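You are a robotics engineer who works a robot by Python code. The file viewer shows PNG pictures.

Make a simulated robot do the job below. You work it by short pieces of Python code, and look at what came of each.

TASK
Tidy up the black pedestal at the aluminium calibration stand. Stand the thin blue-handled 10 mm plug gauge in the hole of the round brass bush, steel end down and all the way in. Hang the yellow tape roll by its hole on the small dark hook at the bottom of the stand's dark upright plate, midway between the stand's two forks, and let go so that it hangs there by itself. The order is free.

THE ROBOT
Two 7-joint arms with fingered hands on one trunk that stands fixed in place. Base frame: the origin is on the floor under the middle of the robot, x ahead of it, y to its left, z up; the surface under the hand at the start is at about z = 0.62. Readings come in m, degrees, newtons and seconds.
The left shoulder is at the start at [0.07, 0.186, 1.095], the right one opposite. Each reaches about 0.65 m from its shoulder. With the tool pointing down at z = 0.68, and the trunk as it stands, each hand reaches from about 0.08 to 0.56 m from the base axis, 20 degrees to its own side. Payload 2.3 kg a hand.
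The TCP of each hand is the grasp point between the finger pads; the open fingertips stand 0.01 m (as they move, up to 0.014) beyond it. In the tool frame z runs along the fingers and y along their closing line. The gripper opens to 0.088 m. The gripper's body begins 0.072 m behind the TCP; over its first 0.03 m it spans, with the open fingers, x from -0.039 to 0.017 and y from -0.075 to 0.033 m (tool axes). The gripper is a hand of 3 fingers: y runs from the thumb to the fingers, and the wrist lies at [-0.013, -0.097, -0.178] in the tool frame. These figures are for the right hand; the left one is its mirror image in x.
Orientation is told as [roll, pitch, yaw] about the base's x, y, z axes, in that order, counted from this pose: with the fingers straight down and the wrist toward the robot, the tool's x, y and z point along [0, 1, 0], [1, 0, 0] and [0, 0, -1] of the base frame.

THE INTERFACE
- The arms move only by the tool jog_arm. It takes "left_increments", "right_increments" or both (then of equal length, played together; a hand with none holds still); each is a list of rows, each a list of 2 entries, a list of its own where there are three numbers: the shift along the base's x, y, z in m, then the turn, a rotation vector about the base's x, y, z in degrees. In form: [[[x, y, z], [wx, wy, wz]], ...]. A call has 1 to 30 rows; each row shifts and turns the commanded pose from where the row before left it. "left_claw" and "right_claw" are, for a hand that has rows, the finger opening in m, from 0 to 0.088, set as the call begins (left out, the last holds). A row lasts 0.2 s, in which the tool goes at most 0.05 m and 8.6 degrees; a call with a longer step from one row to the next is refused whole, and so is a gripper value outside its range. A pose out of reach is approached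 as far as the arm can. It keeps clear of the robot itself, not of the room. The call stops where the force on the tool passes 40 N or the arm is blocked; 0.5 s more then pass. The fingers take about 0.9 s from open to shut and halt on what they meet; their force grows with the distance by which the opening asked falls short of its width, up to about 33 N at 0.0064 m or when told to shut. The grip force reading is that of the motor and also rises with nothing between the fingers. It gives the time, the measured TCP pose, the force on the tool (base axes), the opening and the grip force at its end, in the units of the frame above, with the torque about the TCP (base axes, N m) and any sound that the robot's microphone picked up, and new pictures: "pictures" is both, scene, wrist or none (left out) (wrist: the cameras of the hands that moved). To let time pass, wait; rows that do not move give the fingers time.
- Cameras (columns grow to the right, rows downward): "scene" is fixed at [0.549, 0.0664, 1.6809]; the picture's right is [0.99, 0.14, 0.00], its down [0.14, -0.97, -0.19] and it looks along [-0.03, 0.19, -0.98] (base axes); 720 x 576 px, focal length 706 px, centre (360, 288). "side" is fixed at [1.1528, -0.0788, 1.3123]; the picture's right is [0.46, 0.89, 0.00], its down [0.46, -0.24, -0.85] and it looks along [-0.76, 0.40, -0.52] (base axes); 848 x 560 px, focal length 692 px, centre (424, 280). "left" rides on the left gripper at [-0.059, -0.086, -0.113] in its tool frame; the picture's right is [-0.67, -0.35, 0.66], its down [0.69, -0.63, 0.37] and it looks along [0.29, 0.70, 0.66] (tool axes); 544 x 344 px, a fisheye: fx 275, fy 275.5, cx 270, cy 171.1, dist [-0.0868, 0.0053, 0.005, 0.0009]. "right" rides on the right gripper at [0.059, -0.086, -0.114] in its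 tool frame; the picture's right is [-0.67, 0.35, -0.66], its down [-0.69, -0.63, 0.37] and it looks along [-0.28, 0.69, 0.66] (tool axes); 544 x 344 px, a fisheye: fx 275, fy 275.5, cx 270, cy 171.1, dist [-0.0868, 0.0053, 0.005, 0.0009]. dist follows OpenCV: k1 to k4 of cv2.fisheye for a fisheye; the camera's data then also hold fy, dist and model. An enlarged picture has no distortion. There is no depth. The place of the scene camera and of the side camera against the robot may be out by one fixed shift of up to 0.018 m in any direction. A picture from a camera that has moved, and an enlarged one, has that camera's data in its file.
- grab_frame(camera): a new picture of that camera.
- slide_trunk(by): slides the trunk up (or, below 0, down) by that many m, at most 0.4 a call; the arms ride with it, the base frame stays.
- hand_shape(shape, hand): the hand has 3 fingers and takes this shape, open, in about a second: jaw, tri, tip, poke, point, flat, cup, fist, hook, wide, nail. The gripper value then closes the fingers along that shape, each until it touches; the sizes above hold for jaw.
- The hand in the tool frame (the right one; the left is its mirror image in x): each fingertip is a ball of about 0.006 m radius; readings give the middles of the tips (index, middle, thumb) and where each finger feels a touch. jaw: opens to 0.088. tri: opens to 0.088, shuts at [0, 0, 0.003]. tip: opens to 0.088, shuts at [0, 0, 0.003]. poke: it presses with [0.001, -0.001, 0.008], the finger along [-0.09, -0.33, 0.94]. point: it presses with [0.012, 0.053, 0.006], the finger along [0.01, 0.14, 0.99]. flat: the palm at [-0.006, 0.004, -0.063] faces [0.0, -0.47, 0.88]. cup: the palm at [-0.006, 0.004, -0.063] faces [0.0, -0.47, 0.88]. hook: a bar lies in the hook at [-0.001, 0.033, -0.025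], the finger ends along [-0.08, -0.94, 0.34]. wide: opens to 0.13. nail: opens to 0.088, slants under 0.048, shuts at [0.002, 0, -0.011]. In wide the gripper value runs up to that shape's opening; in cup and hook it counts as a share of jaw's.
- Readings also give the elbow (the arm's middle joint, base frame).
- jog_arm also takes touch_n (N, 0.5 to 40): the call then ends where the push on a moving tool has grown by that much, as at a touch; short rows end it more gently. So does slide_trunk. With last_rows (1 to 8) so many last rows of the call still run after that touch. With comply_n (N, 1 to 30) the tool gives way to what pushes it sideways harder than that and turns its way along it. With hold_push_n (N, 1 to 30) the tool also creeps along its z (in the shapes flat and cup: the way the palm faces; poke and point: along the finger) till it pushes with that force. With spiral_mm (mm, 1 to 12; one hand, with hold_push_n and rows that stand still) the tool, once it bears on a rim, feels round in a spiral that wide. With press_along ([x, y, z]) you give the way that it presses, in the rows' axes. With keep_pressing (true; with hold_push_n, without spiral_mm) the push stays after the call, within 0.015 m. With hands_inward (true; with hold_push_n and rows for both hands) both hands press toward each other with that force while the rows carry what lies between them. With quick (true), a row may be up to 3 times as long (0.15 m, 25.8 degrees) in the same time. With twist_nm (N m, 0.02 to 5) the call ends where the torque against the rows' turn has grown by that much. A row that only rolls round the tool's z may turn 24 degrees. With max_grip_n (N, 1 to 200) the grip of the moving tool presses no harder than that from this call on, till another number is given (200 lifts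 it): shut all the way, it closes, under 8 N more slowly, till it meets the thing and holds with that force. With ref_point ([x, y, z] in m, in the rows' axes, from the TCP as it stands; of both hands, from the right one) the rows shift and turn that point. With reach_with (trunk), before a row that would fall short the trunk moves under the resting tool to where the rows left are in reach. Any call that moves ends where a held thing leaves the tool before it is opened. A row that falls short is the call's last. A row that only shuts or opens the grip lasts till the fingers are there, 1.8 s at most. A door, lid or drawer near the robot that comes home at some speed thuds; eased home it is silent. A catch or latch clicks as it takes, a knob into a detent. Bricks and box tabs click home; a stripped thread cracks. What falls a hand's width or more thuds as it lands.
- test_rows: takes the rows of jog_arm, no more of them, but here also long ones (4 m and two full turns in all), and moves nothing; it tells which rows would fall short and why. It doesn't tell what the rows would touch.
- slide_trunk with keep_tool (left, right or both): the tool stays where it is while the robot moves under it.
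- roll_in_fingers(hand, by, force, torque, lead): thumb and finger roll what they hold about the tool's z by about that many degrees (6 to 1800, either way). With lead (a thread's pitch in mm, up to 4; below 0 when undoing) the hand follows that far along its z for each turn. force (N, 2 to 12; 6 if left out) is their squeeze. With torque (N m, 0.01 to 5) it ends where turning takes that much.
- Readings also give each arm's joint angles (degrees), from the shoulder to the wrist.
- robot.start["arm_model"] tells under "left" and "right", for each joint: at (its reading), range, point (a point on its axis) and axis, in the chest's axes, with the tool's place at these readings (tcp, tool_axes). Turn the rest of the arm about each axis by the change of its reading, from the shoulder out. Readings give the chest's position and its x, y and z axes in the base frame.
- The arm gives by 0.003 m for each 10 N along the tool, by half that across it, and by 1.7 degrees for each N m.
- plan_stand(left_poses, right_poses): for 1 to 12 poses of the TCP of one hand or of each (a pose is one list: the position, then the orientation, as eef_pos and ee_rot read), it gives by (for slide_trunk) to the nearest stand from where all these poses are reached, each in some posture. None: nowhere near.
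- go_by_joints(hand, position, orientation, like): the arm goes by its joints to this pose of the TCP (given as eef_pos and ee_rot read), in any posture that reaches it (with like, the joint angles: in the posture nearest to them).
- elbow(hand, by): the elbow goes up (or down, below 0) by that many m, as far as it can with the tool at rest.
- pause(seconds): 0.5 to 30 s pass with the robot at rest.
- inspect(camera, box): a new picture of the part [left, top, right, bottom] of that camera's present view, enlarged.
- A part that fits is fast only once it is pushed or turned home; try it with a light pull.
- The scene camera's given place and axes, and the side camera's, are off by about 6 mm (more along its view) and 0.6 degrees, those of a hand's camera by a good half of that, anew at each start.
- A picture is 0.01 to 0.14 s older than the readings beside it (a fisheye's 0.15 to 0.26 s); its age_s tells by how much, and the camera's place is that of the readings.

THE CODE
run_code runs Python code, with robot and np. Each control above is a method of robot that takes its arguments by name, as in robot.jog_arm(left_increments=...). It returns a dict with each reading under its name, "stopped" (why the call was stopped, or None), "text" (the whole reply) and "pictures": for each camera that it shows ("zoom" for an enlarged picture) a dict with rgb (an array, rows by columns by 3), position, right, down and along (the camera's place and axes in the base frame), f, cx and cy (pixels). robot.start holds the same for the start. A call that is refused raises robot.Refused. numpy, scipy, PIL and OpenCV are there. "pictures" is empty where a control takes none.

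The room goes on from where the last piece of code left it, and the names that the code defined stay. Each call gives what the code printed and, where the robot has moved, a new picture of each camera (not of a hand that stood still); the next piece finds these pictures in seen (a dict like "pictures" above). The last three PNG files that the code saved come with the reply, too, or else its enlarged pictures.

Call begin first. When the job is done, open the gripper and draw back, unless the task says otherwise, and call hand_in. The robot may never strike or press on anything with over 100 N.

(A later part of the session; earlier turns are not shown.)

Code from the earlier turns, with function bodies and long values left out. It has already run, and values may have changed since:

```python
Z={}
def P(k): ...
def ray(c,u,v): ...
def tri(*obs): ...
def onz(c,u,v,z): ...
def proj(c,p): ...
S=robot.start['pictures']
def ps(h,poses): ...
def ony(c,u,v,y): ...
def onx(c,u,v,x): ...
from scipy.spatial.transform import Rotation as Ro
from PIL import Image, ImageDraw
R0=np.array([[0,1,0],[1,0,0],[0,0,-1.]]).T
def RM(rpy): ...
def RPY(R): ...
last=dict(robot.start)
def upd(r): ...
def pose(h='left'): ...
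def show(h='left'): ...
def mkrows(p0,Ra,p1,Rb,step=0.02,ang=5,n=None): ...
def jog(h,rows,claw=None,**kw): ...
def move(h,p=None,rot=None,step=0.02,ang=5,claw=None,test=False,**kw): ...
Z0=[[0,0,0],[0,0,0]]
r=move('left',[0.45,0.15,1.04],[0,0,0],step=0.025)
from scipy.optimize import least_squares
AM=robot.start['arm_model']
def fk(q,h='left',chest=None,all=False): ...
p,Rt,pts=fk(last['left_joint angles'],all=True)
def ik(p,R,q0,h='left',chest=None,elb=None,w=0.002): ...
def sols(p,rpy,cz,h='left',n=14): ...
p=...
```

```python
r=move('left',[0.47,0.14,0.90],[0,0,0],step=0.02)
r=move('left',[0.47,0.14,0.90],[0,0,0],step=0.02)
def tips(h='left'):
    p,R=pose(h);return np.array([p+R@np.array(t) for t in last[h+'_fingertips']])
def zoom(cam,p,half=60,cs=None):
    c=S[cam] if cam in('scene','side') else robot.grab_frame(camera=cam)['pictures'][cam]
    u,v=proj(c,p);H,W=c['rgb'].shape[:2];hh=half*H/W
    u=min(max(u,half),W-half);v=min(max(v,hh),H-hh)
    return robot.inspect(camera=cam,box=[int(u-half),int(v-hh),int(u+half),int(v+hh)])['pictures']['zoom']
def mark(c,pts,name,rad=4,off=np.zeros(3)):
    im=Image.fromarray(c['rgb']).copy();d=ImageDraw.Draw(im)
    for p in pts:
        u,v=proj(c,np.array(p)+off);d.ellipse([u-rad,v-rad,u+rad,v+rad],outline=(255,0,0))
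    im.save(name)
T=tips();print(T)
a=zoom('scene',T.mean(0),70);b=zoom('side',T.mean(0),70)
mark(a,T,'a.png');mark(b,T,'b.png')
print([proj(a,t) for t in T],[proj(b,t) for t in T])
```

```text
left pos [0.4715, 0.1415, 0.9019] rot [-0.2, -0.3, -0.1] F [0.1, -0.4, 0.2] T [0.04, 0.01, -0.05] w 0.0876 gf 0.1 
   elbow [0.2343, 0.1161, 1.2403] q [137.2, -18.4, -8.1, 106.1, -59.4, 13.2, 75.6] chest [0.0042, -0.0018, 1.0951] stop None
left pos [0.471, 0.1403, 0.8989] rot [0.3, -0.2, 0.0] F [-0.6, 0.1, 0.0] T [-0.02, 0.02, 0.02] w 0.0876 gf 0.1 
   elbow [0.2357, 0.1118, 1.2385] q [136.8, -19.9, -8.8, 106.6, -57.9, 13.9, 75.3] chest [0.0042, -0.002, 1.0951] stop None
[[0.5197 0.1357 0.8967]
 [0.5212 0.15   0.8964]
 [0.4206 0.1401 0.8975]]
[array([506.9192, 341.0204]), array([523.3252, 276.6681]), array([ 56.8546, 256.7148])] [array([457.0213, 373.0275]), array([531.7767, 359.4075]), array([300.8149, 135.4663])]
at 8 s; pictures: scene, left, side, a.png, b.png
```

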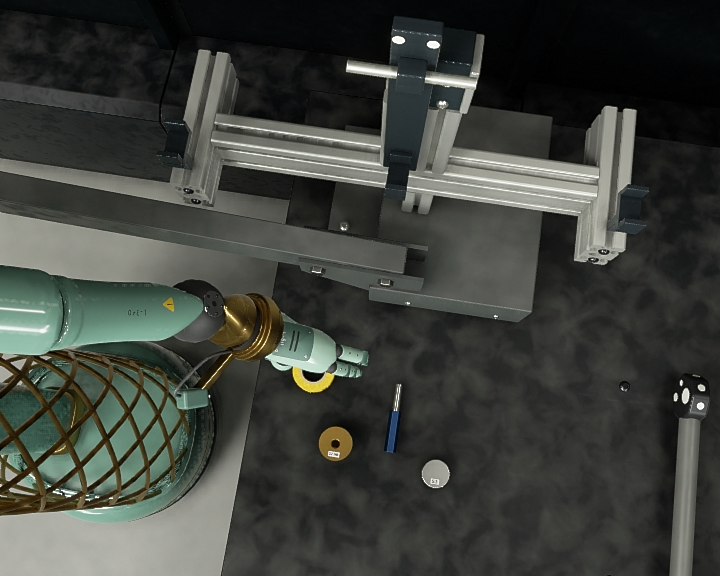

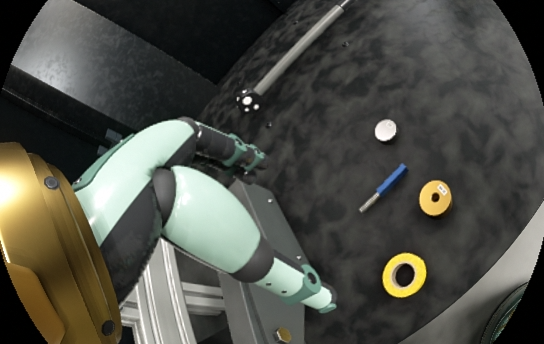

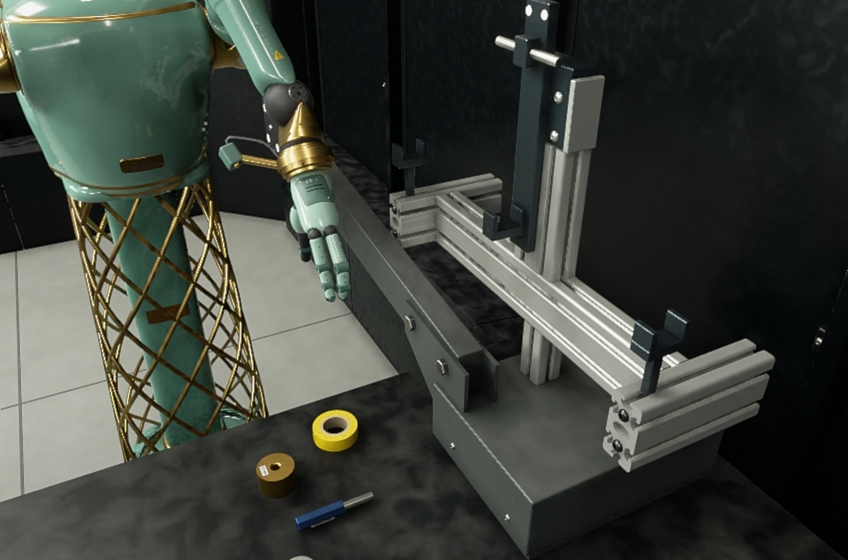

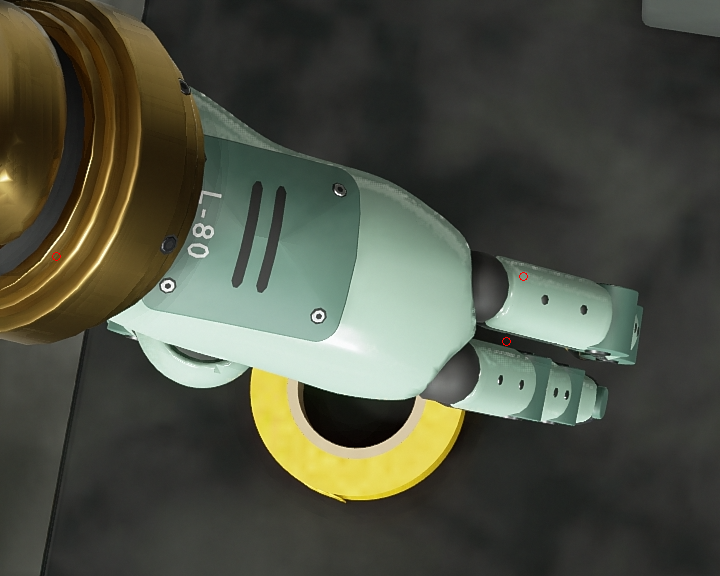

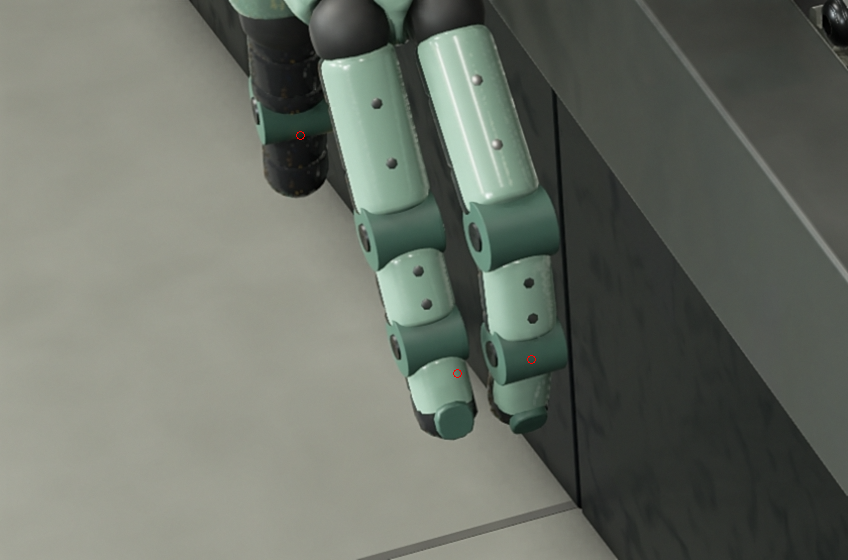

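```python
calib=[('side',b,T,[(444,410),(519,398),(295,168)])]
W={}
def zl(p,half=70,cam='left'):
    c=zoom(cam,p,half);c=dict(c);c['tcp']=pose(cam);return c
W['a']=zl([0.52,0.09,0.64],110)
r=upd(robot.slide_trunk(by=-0.13));show()
W['b']=zl([0.53,0.07,0.64],110)
W['b2']=zl([0.471,0.139,0.64],70)
```

```text
left pos [0.4698, 0.1404, 0.7687] rot [0.3, -0.2, -0.1] F [-0.5, -0.3, -0.8] T [0.0, 0.01, 0.01] w 0.0876 gf 0.0 
   elbow [0.2372, 0.1156, 1.1073] q [136.5, -18.5, -7.5, 106.3, -54.1, 12.6, 70.4] chest [0.0039, -0.0017, 0.9677] stop None
at 10 s; pictures: scene, right, left, side, 053_zoom.png, 056_zoom.png, 058_zoom.png
```

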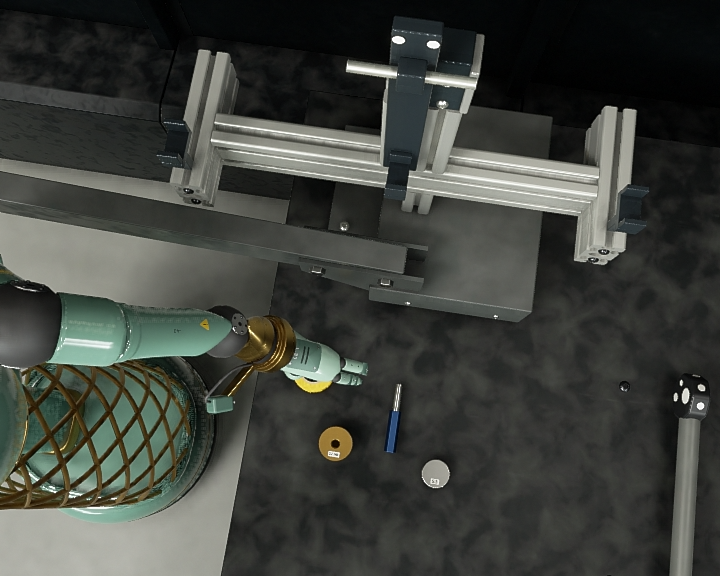

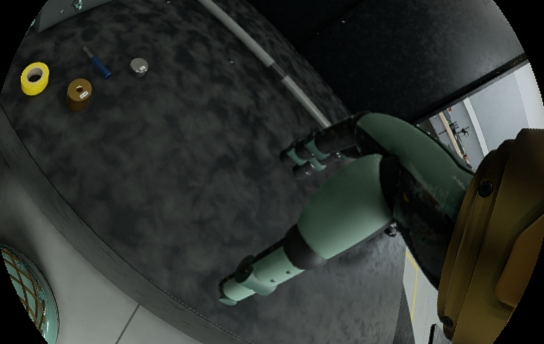

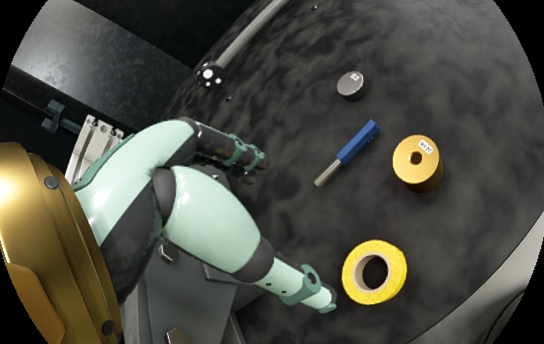

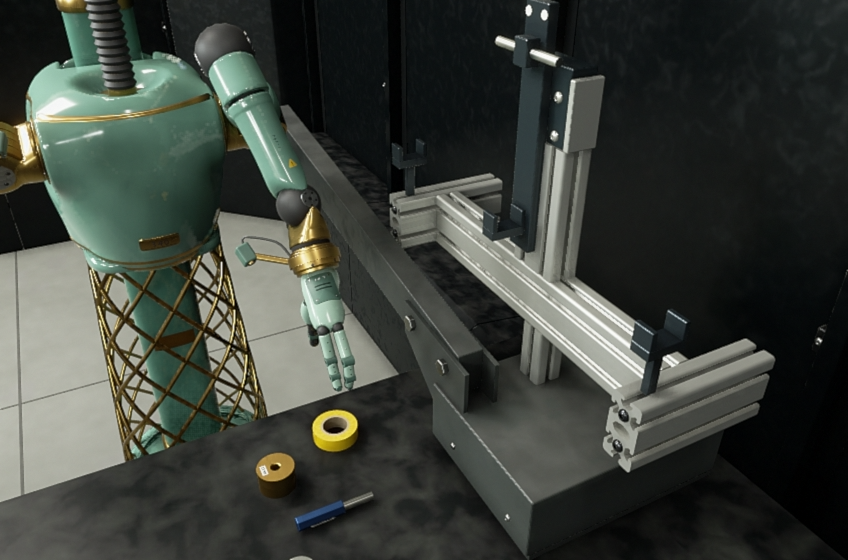

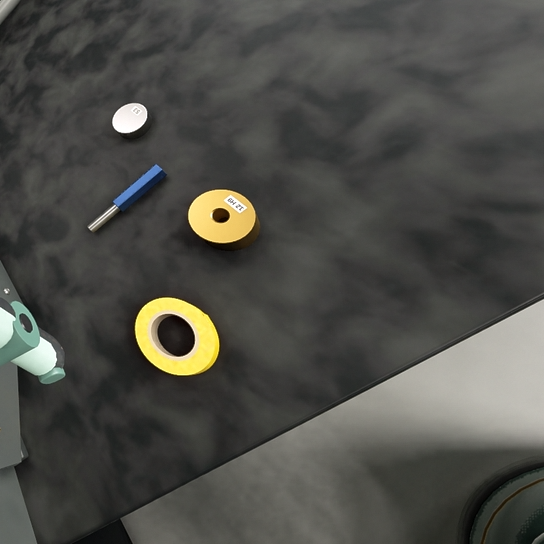

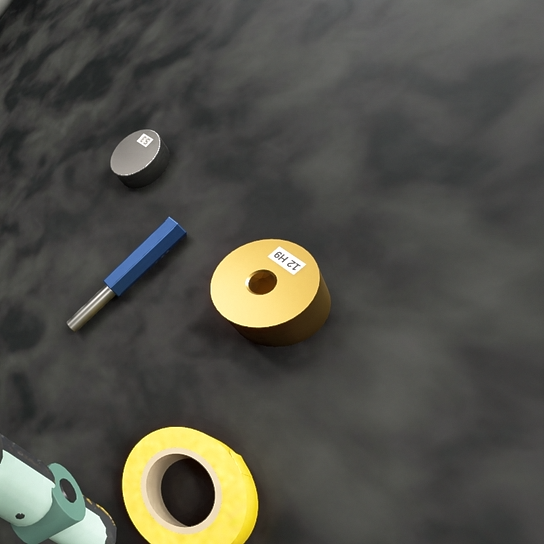

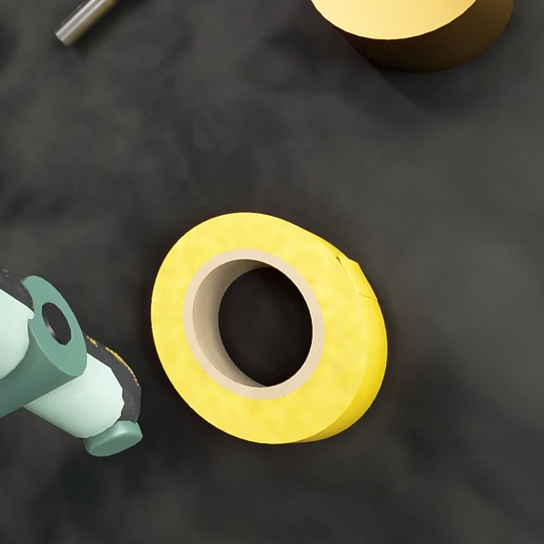

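```python
print('bush',tri((W['a'],220.5,215.5),(W['b'],261,281.5)))
print('bush+scene',tri((W['a'],220.5,215.5),(W['b'],261,281.5),(P('s1'),210,393),(P('d1'),267.5,234)))
print('tape',tri((W['a'],171.5,334),(W['b2'],252.5,323)))
print('tip',tri((W['a'],90,229),(W['b'],71,327)))
for z in [0.635,0.64,0.645,0.65,0.655]:
    print(z,'tape',onz(W['b2'],252.5,323,z),onz(P('s1'),127,116,z),onz(P('d1'),476.5,88,z),'bush',onz(W['b'],261,281.5,z+0.011),onz(P('s1'),210,393,z+0.011))
# circle fits
def circ(c,uv,z):
    X=np.array([onz(c,u,v,z)[:2] for u,v in uv]);A=np.c_[2*X,np.ones(len(X))];s=np.linalg.lstsq(A,(X**2).sum(1),rcond=None)[0]
    return s[:2],np.sqrt(s[2]+s[0]**2+s[1]**2)
for z in [0.64,0.6528]:
  print('ID',circ(P('d1'),[(433,88),(520,87),(477,59),(477,119)],z),'OD',circ(P('d1'),[(398,95),(555,85),(480,36),(475,143)],z))
  print('ID',circ(W['b2'],[(192,315),(313,335),(243,259),(265,387)],z),'OD',circ(W['b2'],[(151,315),(245,212),(275,443),(367,340)],z))
# heights from side view
c=P('d1')
def vert(c,top,z,v_bot,u_bot):
    p=onz(c,*top,z);zz=np.linspace(z-0.06,z,601);e=[abs(proj(c,[p[0],p[1],k])[1]-v_bot) for k in zz];return z-zz[np.argmin(e)]
print('tape h',vert(c,(475,143),0.6528,180,472),'bush h',vert(c,(262,283),0.6641,344,266))
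```

```text
bush (array([0.4972, 0.0467, 0.653 ]), [0.0006, 0.0006])
bush+scene (array([0.5057, 0.0442, 0.6439]), [0.0056, 0.0037, 0.0123, 0.0054])
tape (array([0.4484, 0.1475, 0.6339]), [0.0008, 0.0008])
tip (array([0.5774, 0.1466, 0.6277]), [0.0006, 0.0006])
0.635 tape [0.4476 0.1477 0.635 ] [0.4695 0.1393 0.635 ] [0.453  0.1462 0.635 ] bush [0.5009 0.0463 0.646 ] [0.5172 0.0398 0.646 ]
0.64 tape [0.4462 0.1464 0.64  ] [0.4698 0.1389 0.64  ] [0.4582 0.1446 0.64  ] bush [0.4984 0.047  0.651 ] [0.5174 0.0399 0.651 ]
0.645 tape [0.4449 0.145  0.645 ] [0.4702 0.1386 0.645 ] [0.4633 0.1429 0.645 ] bush [0.4959 0.0477 0.656 ] [0.5175 0.0401 0.656 ]
0.65 tape [0.4436 0.1437 0.65  ] [0.4706 0.1382 0.65  ] [0.4685 0.1412 0.65  ] bush [0.4933 0.0485 0.661 ] [0.5177 0.0402 0.661 ]
0.655 tape [0.4423 0.1423 0.655 ] [0.471  0.1379 0.655 ] [0.4737 0.1396 0.655 ] bush [0.4908 0.0492 0.666 ] [0.5178 0.0403 0.666 ]
ID (array([0.4585, 0.1444]), np.float64(0.017230319405207965)) OD (array([0.4583, 0.1446]), np.float64(0.03077946776999345))
ID (array([0.4472, 0.1468]), np.float64(0.017237113801724473)) OD (array([0.4473, 0.1468]), np.float64(0.030745887202702712))
ID (array([0.4717, 0.1401]), np.float64(0.01690226929605565)) OD (array([0.4715, 0.1404]), np.float64(0.030193453806799594))
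ID (array([0.4437, 0.1433]), np.float64(0.016322374760830847)) OD (array([0.4439, 0.1433]), np.float64(0.029114264664579788))
tape h 0.019399999999999973 bush h 0.030899999999999928
at 10 s; pictures: none, as the robot has not moved
```

```python
for w in [0.06,0.03,0.015,0.088]:
    r=jog('left',[Z0]*2,claw=w);print(w,last['left_gripper_width'],last['left_fingertips'])
r=move('left',[0.447,0.146,0.675],[0,0,0],step=0.012)
r=move('left',[0.447,0.146,0.675],[0,0,0],step=0.012)
W['c']=zl([0.447,0.147,0.64],100)
W['c2']=zl([0.498,0.047,0.65],70)
b=zoom('side',[0.455,0.143,0.65],70);T=tips();mark(b,T,'b.png');print([proj(b,t) for t in T])
Image.fromarray(W['c']['rgb']).save('c.png');Image.fromarray(W['c2']['rgb']).save('c2.png')
```

```text
0.06 0.061 [[-0.0051, 0.0359, 0.0043], [0.0092, 0.0357, 0.003], [-0.0002, -0.0363, 0.003]]
0.03 0.0278 [[-0.0047, 0.021, 0.0043], [0.0089, 0.0213, 0.003], [-0.0009, -0.0212, 0.0031]]
0.015 0.0138 [[-0.0048, 0.0134, 0.0026], [0.0091, 0.0143, 0.0026], [0.0002, -0.0128, 0.0026]]
0.088 0.0801 [[-0.0048, 0.0502, 0.0019], [0.0088, 0.0495, 0.0025], [-0.0004, -0.0514, 0.0005]]
left pos [0.446, 0.1462, 0.6762] rot [0.0, 0.1, 0.0] F [0.2, 0.5, -0.5] T [0.0, 0.01, -0.02] w 0.0801 gf 0.1 
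   elbow [0.278, 0.1512, 1.0554] q [119.3, -8.6, -0.7, 107.2, 1.1, 24.9, 7.7] chest [0.004, -0.0014, 0.9646] stop None
left pos [0.4483, 0.1459, 0.6753] rot [0.0, 0.1, 0.0] F [0.5, 0.3, 0.1] T [0.0, 0.0, -0.04] w 0.0801 gf 0.1 
   elbow [0.2786, 0.1512, 1.0509] q [118.9, -8.8, -0.7, 106.7, 1.2, 24.7, 7.7] chest [0.004, -0.0015, 0.9646] stop None
[array([484.9666, 328.5104]), array([541.7586, 308.5068]), array([341.4992,  51.5146])]
at 28 s; pictures: scene, left, side, b.png, c.png, c2.png
```

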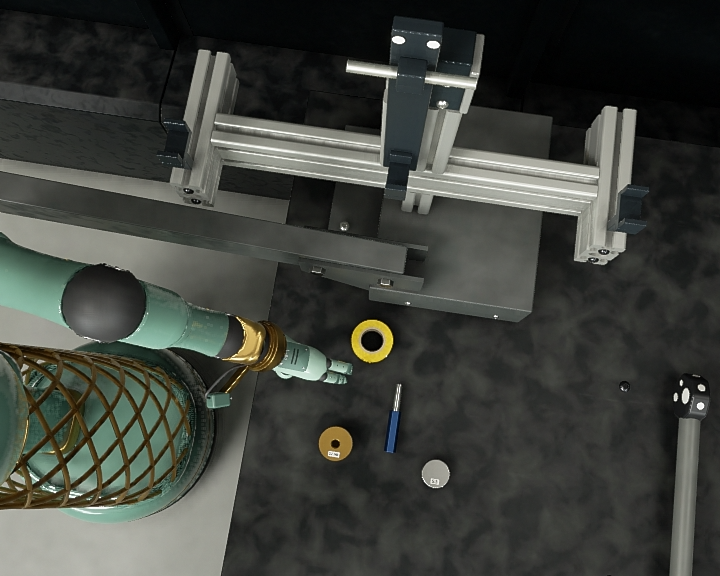

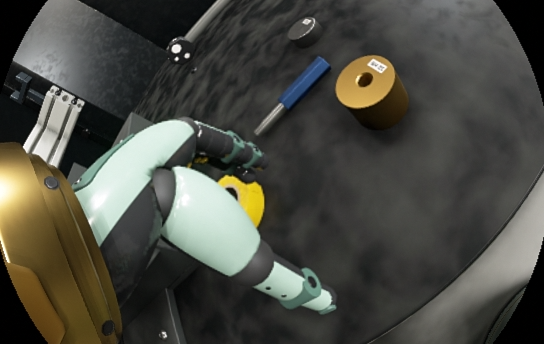

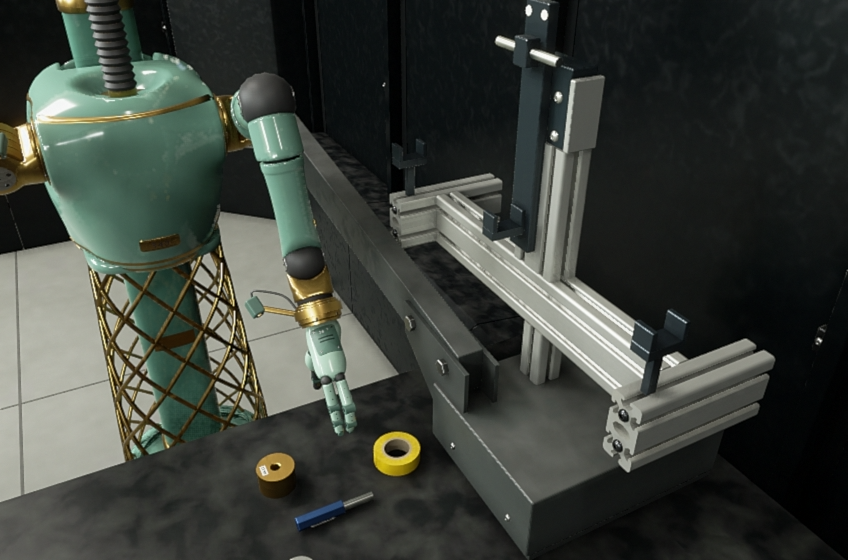

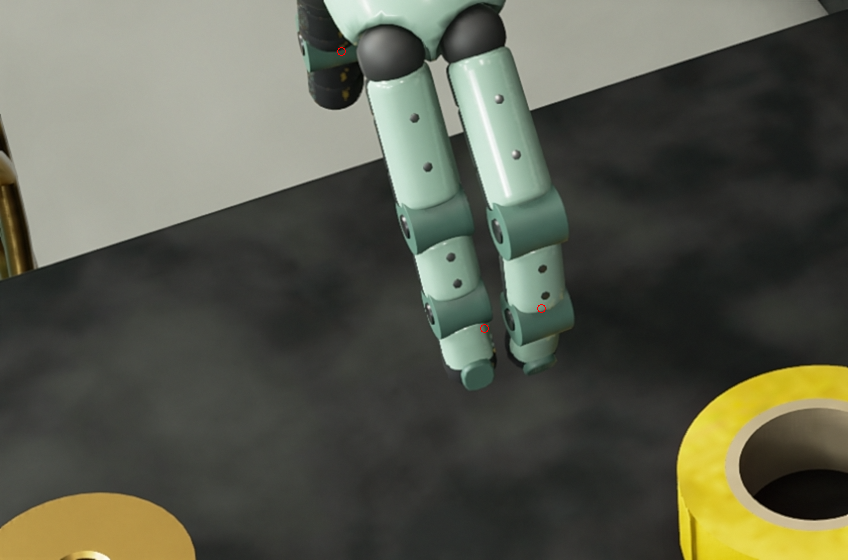

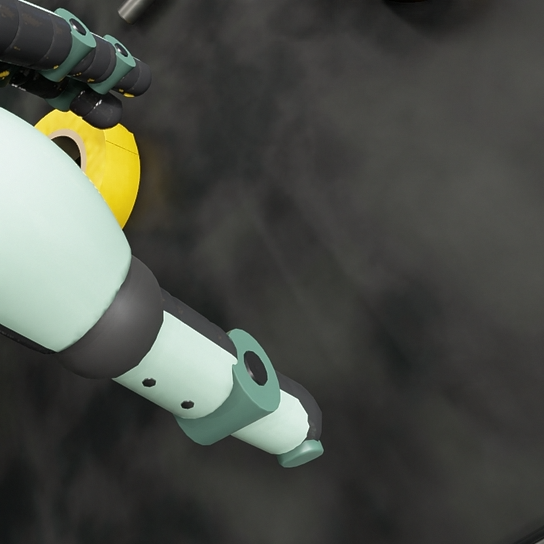

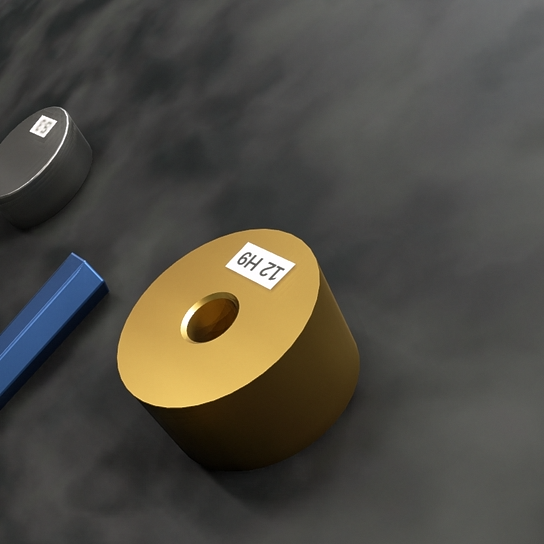

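```python
print(r['text'])
r=upd(robot.pause(seconds=2));print(r['text'])
Z['s5']=robot.inspect(camera='scene',box=[290,260,470,404])
Z['d5']=robot.inspect(camera='side',box=[320,380,500,500])
```

```text
clock: 24.7
left_eef_pos: [0.4483, 0.1459, 0.6753]
left_ee_rot: [0.0, 0.1, 0.0]
left_wrist_force: [0.5, 0.3, 0.1]
left_torque: [0.0, 0.0, -0.04]
left_gripper_width: 0.0801
left_finger_force: 0.1
left_shape: jaw
left_fingertips: [[-0.0048, 0.0502, 0.0019], [0.0088, 0.0495, 0.0025], [-0.0004, -0.0514, 0.0005]]
left_joint angles: [118.9, -8.8, -0.7, 106.7, 1.2, 24.7, 7.7]
left_elbow: [0.2786, 0.1512, 1.0509]
right_eef_pos: [0.3819, -0.2201, 0.9219]
right_ee_rot: [0.0, 0.1, 0.0]
right_wrist_force: [0.5, -0.2, -0.7]
right_torque: [0.04, 0.01, 0.02]
right_gripper_width: 0.0875
right_finger_force: 0.0
right_shape: jaw
right_fingertips: [[0.0051, 0.0489, 0.0022], [-0.009, 0.0503, 0.0033], [0.0003, -0.0497, 0.0009]]
right_joint angles: [154.7, 63.2, 52.3, 122.1, 93.7, 73.0, -125.7]
right_elbow: [0.1337, -0.3811, 1.0678]
left joints allow a turn about the tool's z of: [110.0, -10.0]
trunk travel left (down, up): [-0.523, 0.317]
chest position: [0.004, -0.0015, 0.9646]
chest axes: [[1.0, 0.0, -0.0045], [0.0, 1.0, 0.0015], [0.0045, -0.0015, 1.0]]
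clock: 31.6
left_eef_pos: [0.4482, 0.146, 0.6754]
left_ee_rot: [0.0, 0.1, 0.0]
left_wrist_force: [0.8, -0.8, -0.2]
left_mean force: [-0.15, -0.07, -0.14]
left_torque: [0.0, 0.0, -0.01]
left_gripper_width: 0.0801
left_finger_force: 0.0
left_shape: jaw
left_fingertips: [[-0.0048, 0.0502, 0.0019], [0.0088, 0.0495, 0.0025], [-0.0004, -0.0514, 0.0005]]
left_joint angles: [118.9, -8.8, -0.7, 106.7, 1.2, 24.7, 7.7]
left_elbow: [0.2786, 0.1512, 1.0509]
right_eef_pos: [0.3818, -0.2201, 0.922]
right_ee_rot: [0.0, 0.1, 0.0]
right_wrist_force: [0.0, 0.7, -0.2]
right_mean force: [0.01, 0.3, 0.0]
right_torque: [0.0, 0.03, -0.02]
right_gripper_width: 0.0875
right_finger_force: 0.1
right_shape: jaw
right_fingertips: [[0.0051, 0.0489, 0.0022], [-0.009, 0.0503, 0.0033], [0.0003, -0.0497, 0.0009]]
right_joint angles: [154.7, 63.2, 52.3, 122.1, 93.7, 73.0, -125.7]
right_elbow: [0.1337, -0.3811, 1.0678]
trunk travel left (down, up): [-0.523, 0.317]
chest position: [0.004, -0.0014, 0.9646]
chest axes: [[1.0, 0.0, -0.0044], [0.0, 1.0, 0.0015], [0.0044, -0.0015, 1.0]]
at 33 s; pictures: scene, side, 073_zoom.png, 074_zoom.png
```

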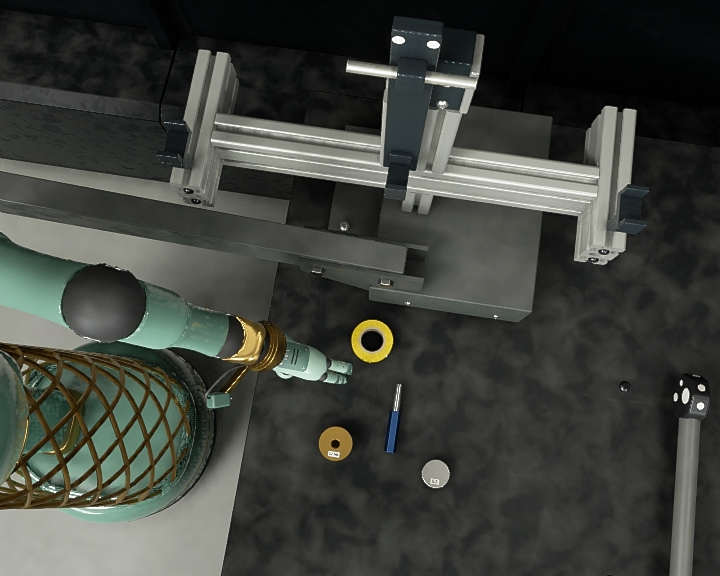

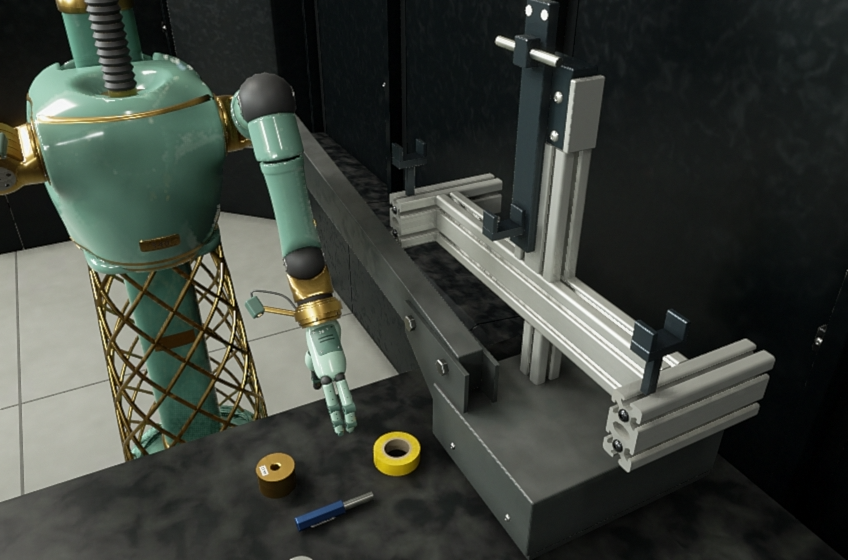

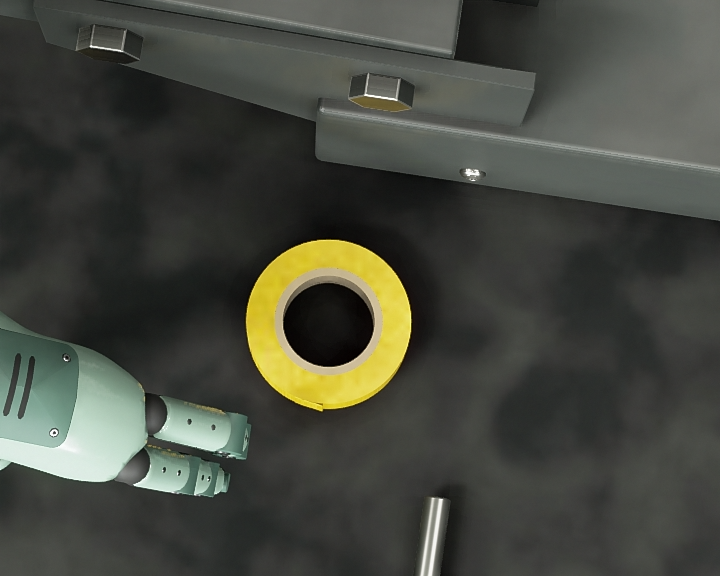

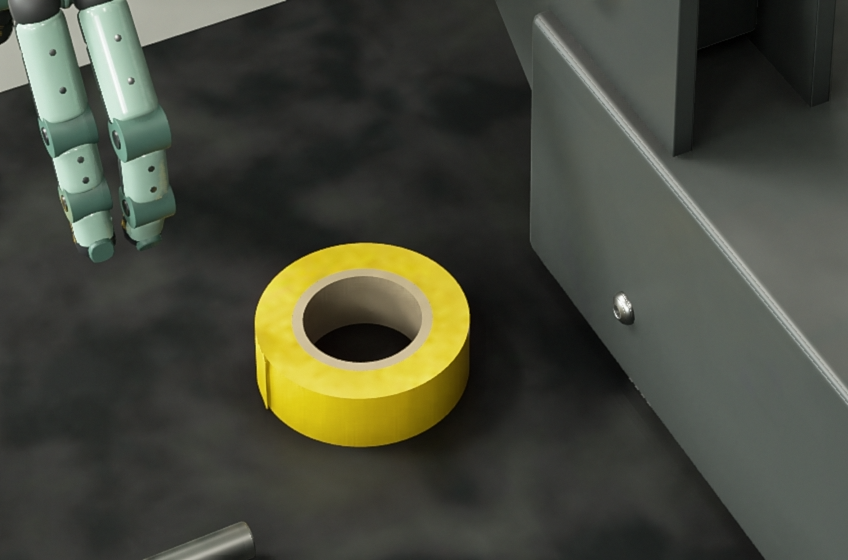

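```python
calib.append(('side',b,T,[(469,362),(532,345),(335,84)]))
d1=onz(P('s5'),328.5,321,0.6528)-onz(P('s1'),127,116,0.6528);d2=onz(P('d5'),362,318,0.6528)-onz(P('d1'),476.5,88,0.6528)
print(d1,d2)
print('bush',tri((W['a'],220.5,215.5),(W['b'],261,281.5),(W['c2'],210,317.5)))
print('box corner bottom',tri((P('s5'),317,158),(P('d5'),531,243)),'top',tri((P('s5'),320,102),(P('d5'),538,16)))
print('bolt2',tri((P('s5'),108,45),(P('s3'),112,362),(P('d3'),199,379)))
tape=np.array([0.447,0.147,0.6395])+(d1+d2)/2;print(tape)
for rot in [[0,0,0],[0,0,20],[10,0,0]]:
    p=tape*[1,1,0]+[0,0,0.632];R=RM(rot)
    print(rot,'wrist',p+R@[0.013,-0.097,-0.178],'mid finger',p+R@[0.024,0.062,0],'flange',p+R@[0.009,-0.055,-0.12])
    move('left',p,rot,test=True)
```

```text
[0.0782 0.0557 0.    ] [0.078  0.0559 0.    ]
bush (array([0.4981, 0.047 , 0.6511]), [0.0011, 0.0002, 0.001])
box corner bottom (array([0.5368, 0.2558, 0.644 ]), [0.001, 0.001]) top (array([0.5358, 0.2591, 0.7277]), [0.0, 0.0])
bolt2 (array([0.4652, 0.2581, 0.7803]), [0.0005, 0.0003, 0.0004])
[0.5251 0.2028 0.6395]
[0, 0, 0] wrist [0.4281 0.2158 0.81  ] mid finger [0.5871 0.2268 0.632 ] flange [0.4701 0.2118 0.752 ]
every row is in reach
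left fingertips at the last pose, as now bent (base frame): [[0.575, 0.197, 0.629], [0.575, 0.211, 0.628], [0.474, 0.202, 0.63]]
[0, 0, 20] wrist [0.4295 0.1819 0.81  ] mid finger [0.5752 0.2466 0.632 ] flange [0.4703 0.1925 0.752 ]
every row is in reach
left fingertips at the last pose, as now bent (base frame): [[0.574, 0.215, 0.629], [0.569, 0.228, 0.628], [0.477, 0.185, 0.63]]
[10, 0, 0] wrist [0.4281 0.1847 0.8096] mid finger [0.5871 0.2265 0.6362] flange [0.4701 0.1908 0.7517]
every row is in reach
left fingertips at the last pose, as now bent (base frame): [[0.575, 0.198, 0.628], [0.575, 0.212, 0.629], [0.474, 0.203, 0.63]]
at 36 s; pictures: scene, side
```

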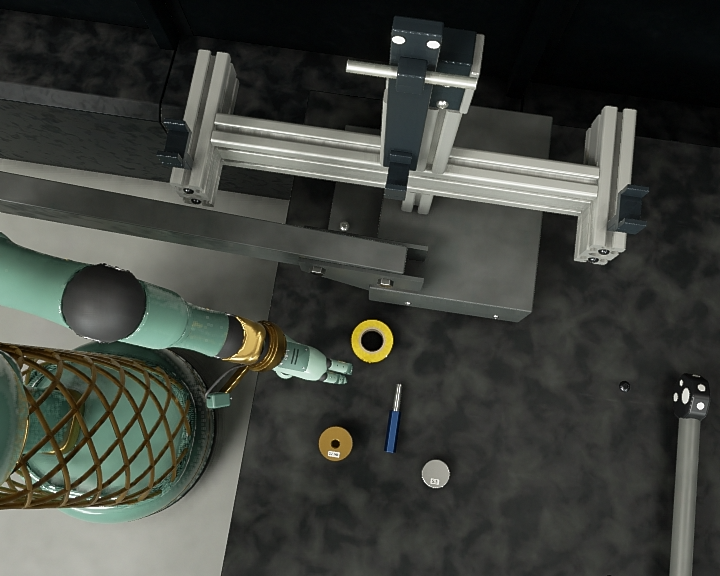

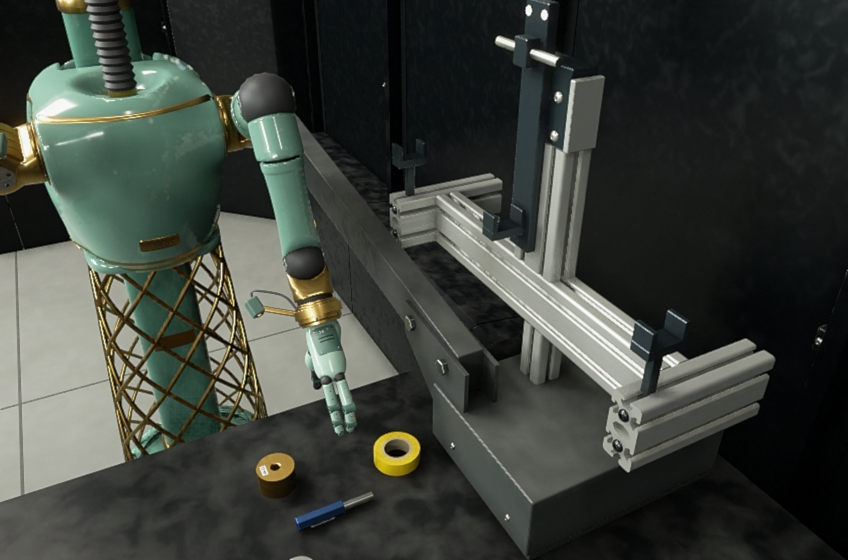

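```python
R=RM([0,0,15]);g=tape-R@[0.0012,0,0]
r=move('left',[g[0],g[1],0.675],[0,0,15],step=0.01,ang=3)
r=move('left',[g[0],g[1],0.668],[0,0,15],step=0.01,ang=3)
W['d']=zl(tape,100)
b=zoom('side',tape+[0.01,-0.005,0.02],70)
```

```text
left pos [0.5236, 0.2024, 0.6745] rot [-0.3, 0.2, 15.1] F [-0.6, 0.0, 0.8] T [-0.05, 0.0, 0.01] w 0.0801 gf 0.1 
   elbow [0.2939, 0.1592, 1.0205] q [109.5, -7.0, -10.5, 78.5, 10.0, 3.6, 12.0] chest [0.0045, -0.0012, 0.9646] stop None
left pos [0.5256, 0.2016, 0.6689] rot [0.3, -0.3, 15.1] F [0.2, -0.4, -0.1] T [-0.01, -0.03, 0.0] w 0.0801 gf 0.2 
   elbow [0.295, 0.1565, 1.0125] q [107.6, -8.2, -11.6, 76.9, 10.7, 4.0, 12.6] chest [0.0044, -0.0012, 0.9651] stop None
at 43 s; pictures: scene, left, side, 083_zoom.png, 084_zoom.png
```

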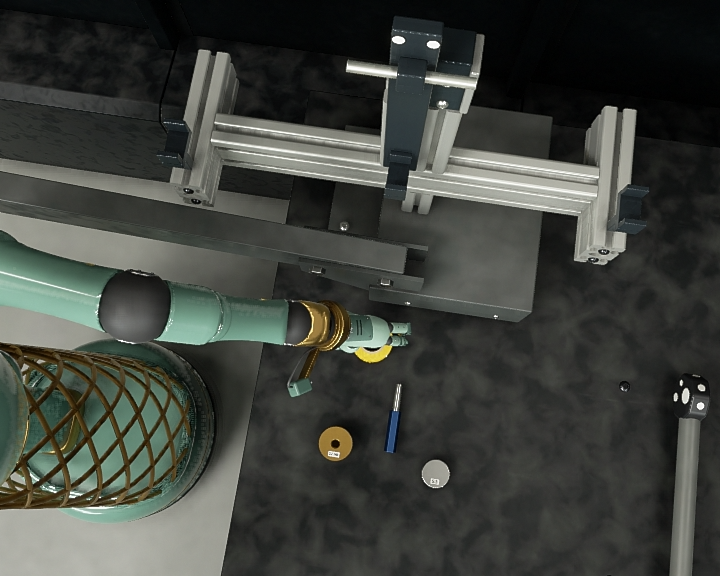

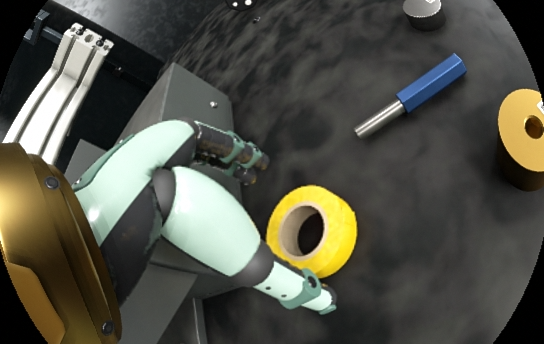

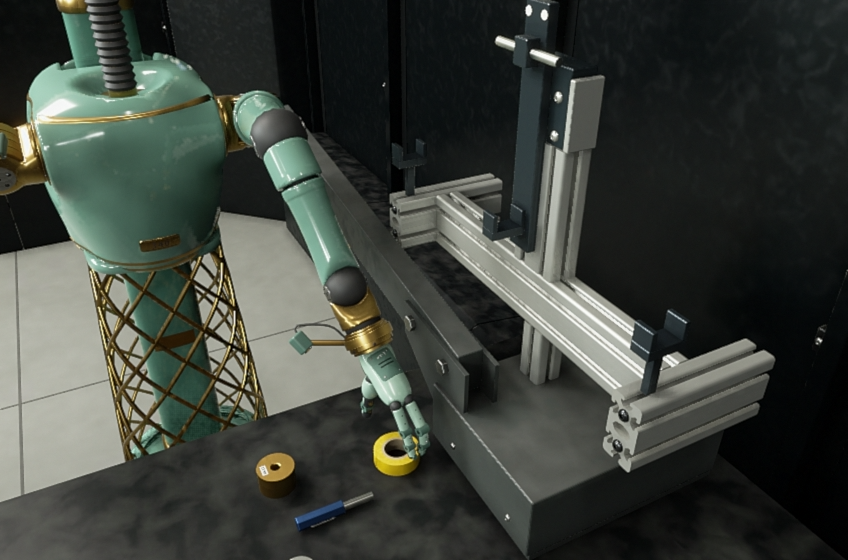

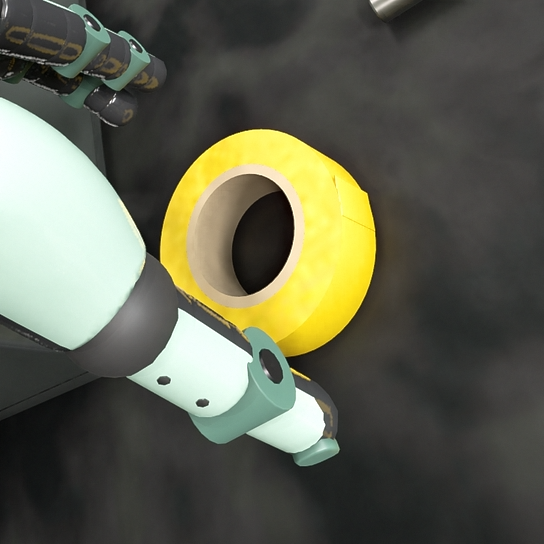

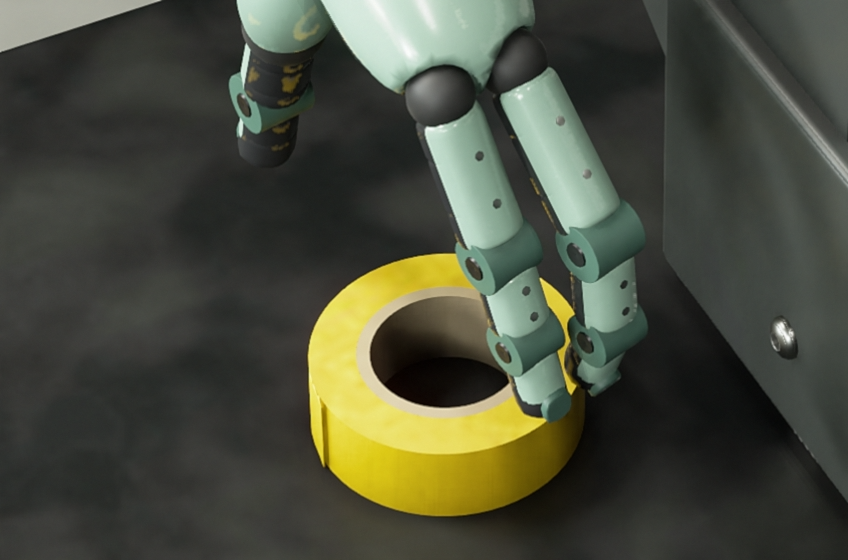

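```python
T=tips();calib.append(('side',b,T,[(539,393),(593,368),(266,142)]))
for z in [0.636,0.64,0.644]:
    print(z,circ(W['d'],[(198,245),(246,174),(294,230),(243,297)],z),circ(W['d'],[(160,245),(250,129),(338,215),(200,165)],z))
c0,_=circ(W['d'],[(198,245),(246,174),(294,230),(243,297)],0.64)
g=np.r_[c0,0]-R@[0.0012,0,0]
print(g)
if np.linalg.norm(g[:2]-pose()[0][:2])<0.008:
    r=move('left',[g[0],g[1],0.648],[0,0,15],step=0.005,touch_n=3)
    r=move('left',[g[0],g[1],0.620],[0,0,15],step=0.0015,touch_n=2.5)
    print(r['text'])
```

```text
0.636 (array([0.5297, 0.2056]), np.float64(0.017186975162689248)) (array([0.5298, 0.2064]), np.float64(0.03082095009122069))
0.64 (array([0.5277, 0.2033]), np.float64(0.01671252450257487)) (array([0.5278, 0.204 ]), np.float64(0.029970130212925866))
0.644 (array([0.5257, 0.2009]), np.float64(0.016238073842464555)) (array([0.5258, 0.2016]), np.float64(0.02911931033463855))
[0.528  0.2021 0.    ]
left pos [0.5285, 0.2004, 0.6457] rot [-0.1, -0.1, 15.1] F [0.2, -0.7, -0.5] T [0.02, 0.02, -0.01] w 0.0801 gf 0.1 
   elbow [0.2965, 0.1592, 0.9907] q [102.1, -7.7, -12.1, 71.7, 11.1, 4.3, 12.9] chest [0.0042, -0.0011, 0.9651] stop None
left pos [0.5298, 0.2016, 0.6292] rot [0.1, 0.2, 14.6] F [0.2, -0.3, 2.4] T [0.03, -0.12, 0.01] w 0.0805 gf 0.2 
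   elbow [0.298, 0.1637, 0.9773] q [97.6, -7.0, -12.7, 66.6, 11.0, 3.5, 12.8] chest [0.0049, -0.0009, 0.9657] stop stopped in row 15 (left hand): the force on the tool changed by as much as was asked; the commanded pose now lies on the row's line, as far along as the tool got
clock: 50.5
left_eef_pos: [0.5298, 0.2016, 0.6292]
left_ee_rot: [0.1, 0.2, 14.6]
left_wrist_force: [0.2, -0.3, 2.4]
left_torque: [0.03, -0.12, 0.01]
left_gripper_width: 0.0805
left_finger_force: 0.2
left_shape: jaw
left_fingertips: [[-0.0048, 0.0502, 0.0019], [0.0088, 0.0495, 0.0025], [-0.0004, -0.0514, 0.0005]]
left_touch: [-, [0.0079, 0.0533, 0.0098], -]
left_joint angles: [97.6, -7.0, -12.7, 66.6, 11.0, 3.5, 12.8]
left_elbow: [0.298, 0.1637, 0.9773]
right_eef_pos: [0.3802, -0.2202, 0.9219]
right_ee_rot: [0.0, 0.1, 0.0]
right_wrist_force: [0.4, 0.2, 0.3]
right_torque: [0.05, 0.01, 0.01]
right_gripper_width: 0.0875
right_finger_force: 0.1
right_shape: jaw
right_fingertips: [[0.0051, 0.0489, 0.0022], [-0.009, 0.0503, 0.0033], [0.0003, -0.0497, 0.0009]]
right_joint angles: [154.7, 63.2, 52.3, 122.1, 93.6, 73.0, -125.7]
right_elbow: [0.1321, -0.3834, 1.0698]
left joints allow a turn about the tool's z of: [60.0, -20.0]
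trunk travel left (down, up): [-0.523, 0.317]
chest position: [0.0049, -0.0009, 0.9657]
chest axes: [[1.0, 0.0, -0.0041], [0.0, 1.0, 0.0016], [0.0041, -0.0016, 1.0]]
stopped in row 15 (left hand): the force on the tool changed by as much as was asked; the commanded pose now lies on the row's line, as far along as the tool got
at 51 s; pictures: scene, left, side
```

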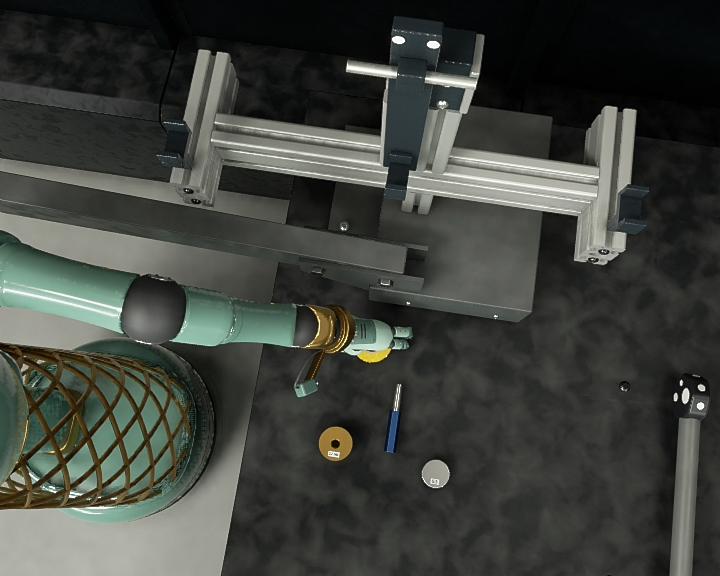

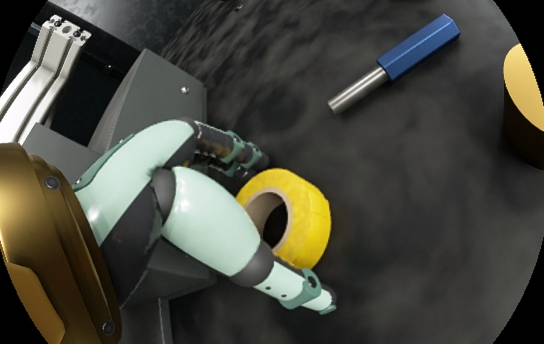

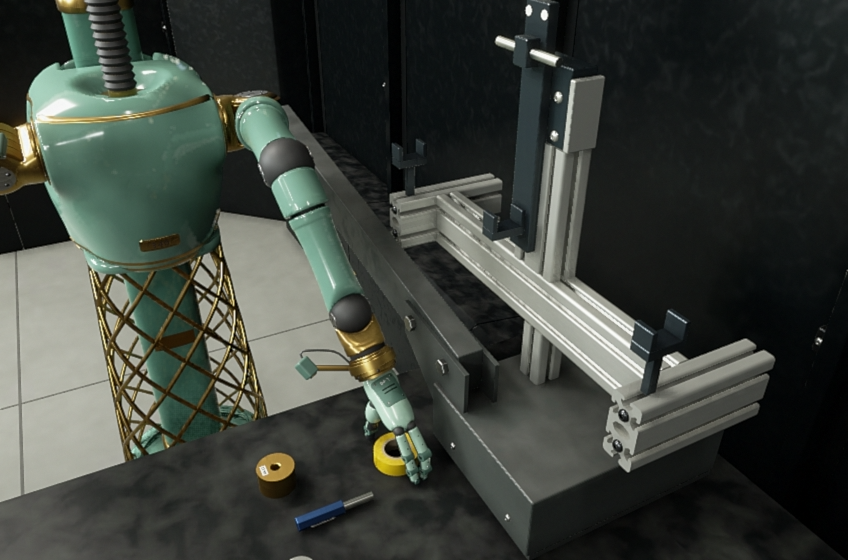

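```python
r=move('left',[0.5275,0.2025,0.6332],[0,0,15],step=0.002)
r=jog('left',[Z0],claw=0.0,max_grip_n=12);show();print(last['left_fingertips'],last.get('left_touch'))
r=jog('left',[Z0]*3);show();print(last['left_fingertips'],last.get('left_touch'))
gp=pose()
W['e']=zl(tape,90)
b=zoom('side',tape+[0.01,-0.005,0.01],70)
```

```text
left pos [0.5267, 0.2022, 0.6327] rot [-0.3, 0.2, 15.1] F [0.0, 0.1, -0.1] T [0.01, -0.04, 0.02] w 0.0805 gf 0.0 
   elbow [0.2987, 0.1655, 0.9804] q [99.1, -6.5, -11.9, 69.3, 10.8, 4.7, 12.7] chest [0.0044, -0.0012, 0.965] stop None
left pos [0.5268, 0.2023, 0.6325] rot [-0.3, 0.2, 15.1] F [-0.1, -0.6, -0.8] T [-0.02, 0.0, 0.0] w 0.0572 gf 8.5 
   elbow [0.2987, 0.1655, 0.9804] q [99.1, -6.5, -11.9, 69.3, 10.8, 4.7, 12.7] chest [0.0045, -0.0012, 0.965] stop None
[[-0.0047, 0.035, 0.003], [0.009, 0.0342, 0.0033], [-0.001, -0.0355, 0.0026]] [None, [0.0092, 0.029, 0.0042], [0.0004, -0.0301, 0.0019]]
left pos [0.5268, 0.2023, 0.6326] rot [-0.3, 0.3, 15.1] F [-0.2, -0.3, -0.1] T [0.01, -0.05, 0.01] w 0.0544 gf 11.6 
   elbow [0.2987, 0.1655, 0.9804] q [99.1, -6.5, -11.9, 69.2, 10.8, 4.7, 12.7] chest [0.0045, -0.0012, 0.965] stop None
[[-0.0056, 0.0331, 0.0042], [0.009, 0.0342, 0.0033], [0.0006, -0.0342, 0.0037]] [[-0.0039, 0.0303, 0.0042], [0.0089, 0.03, 0.0046], [0.0002, -0.0293, 0.0033]]
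at 56 s; pictures: scene, left, side, 093_zoom.png, 094_zoom.png
```

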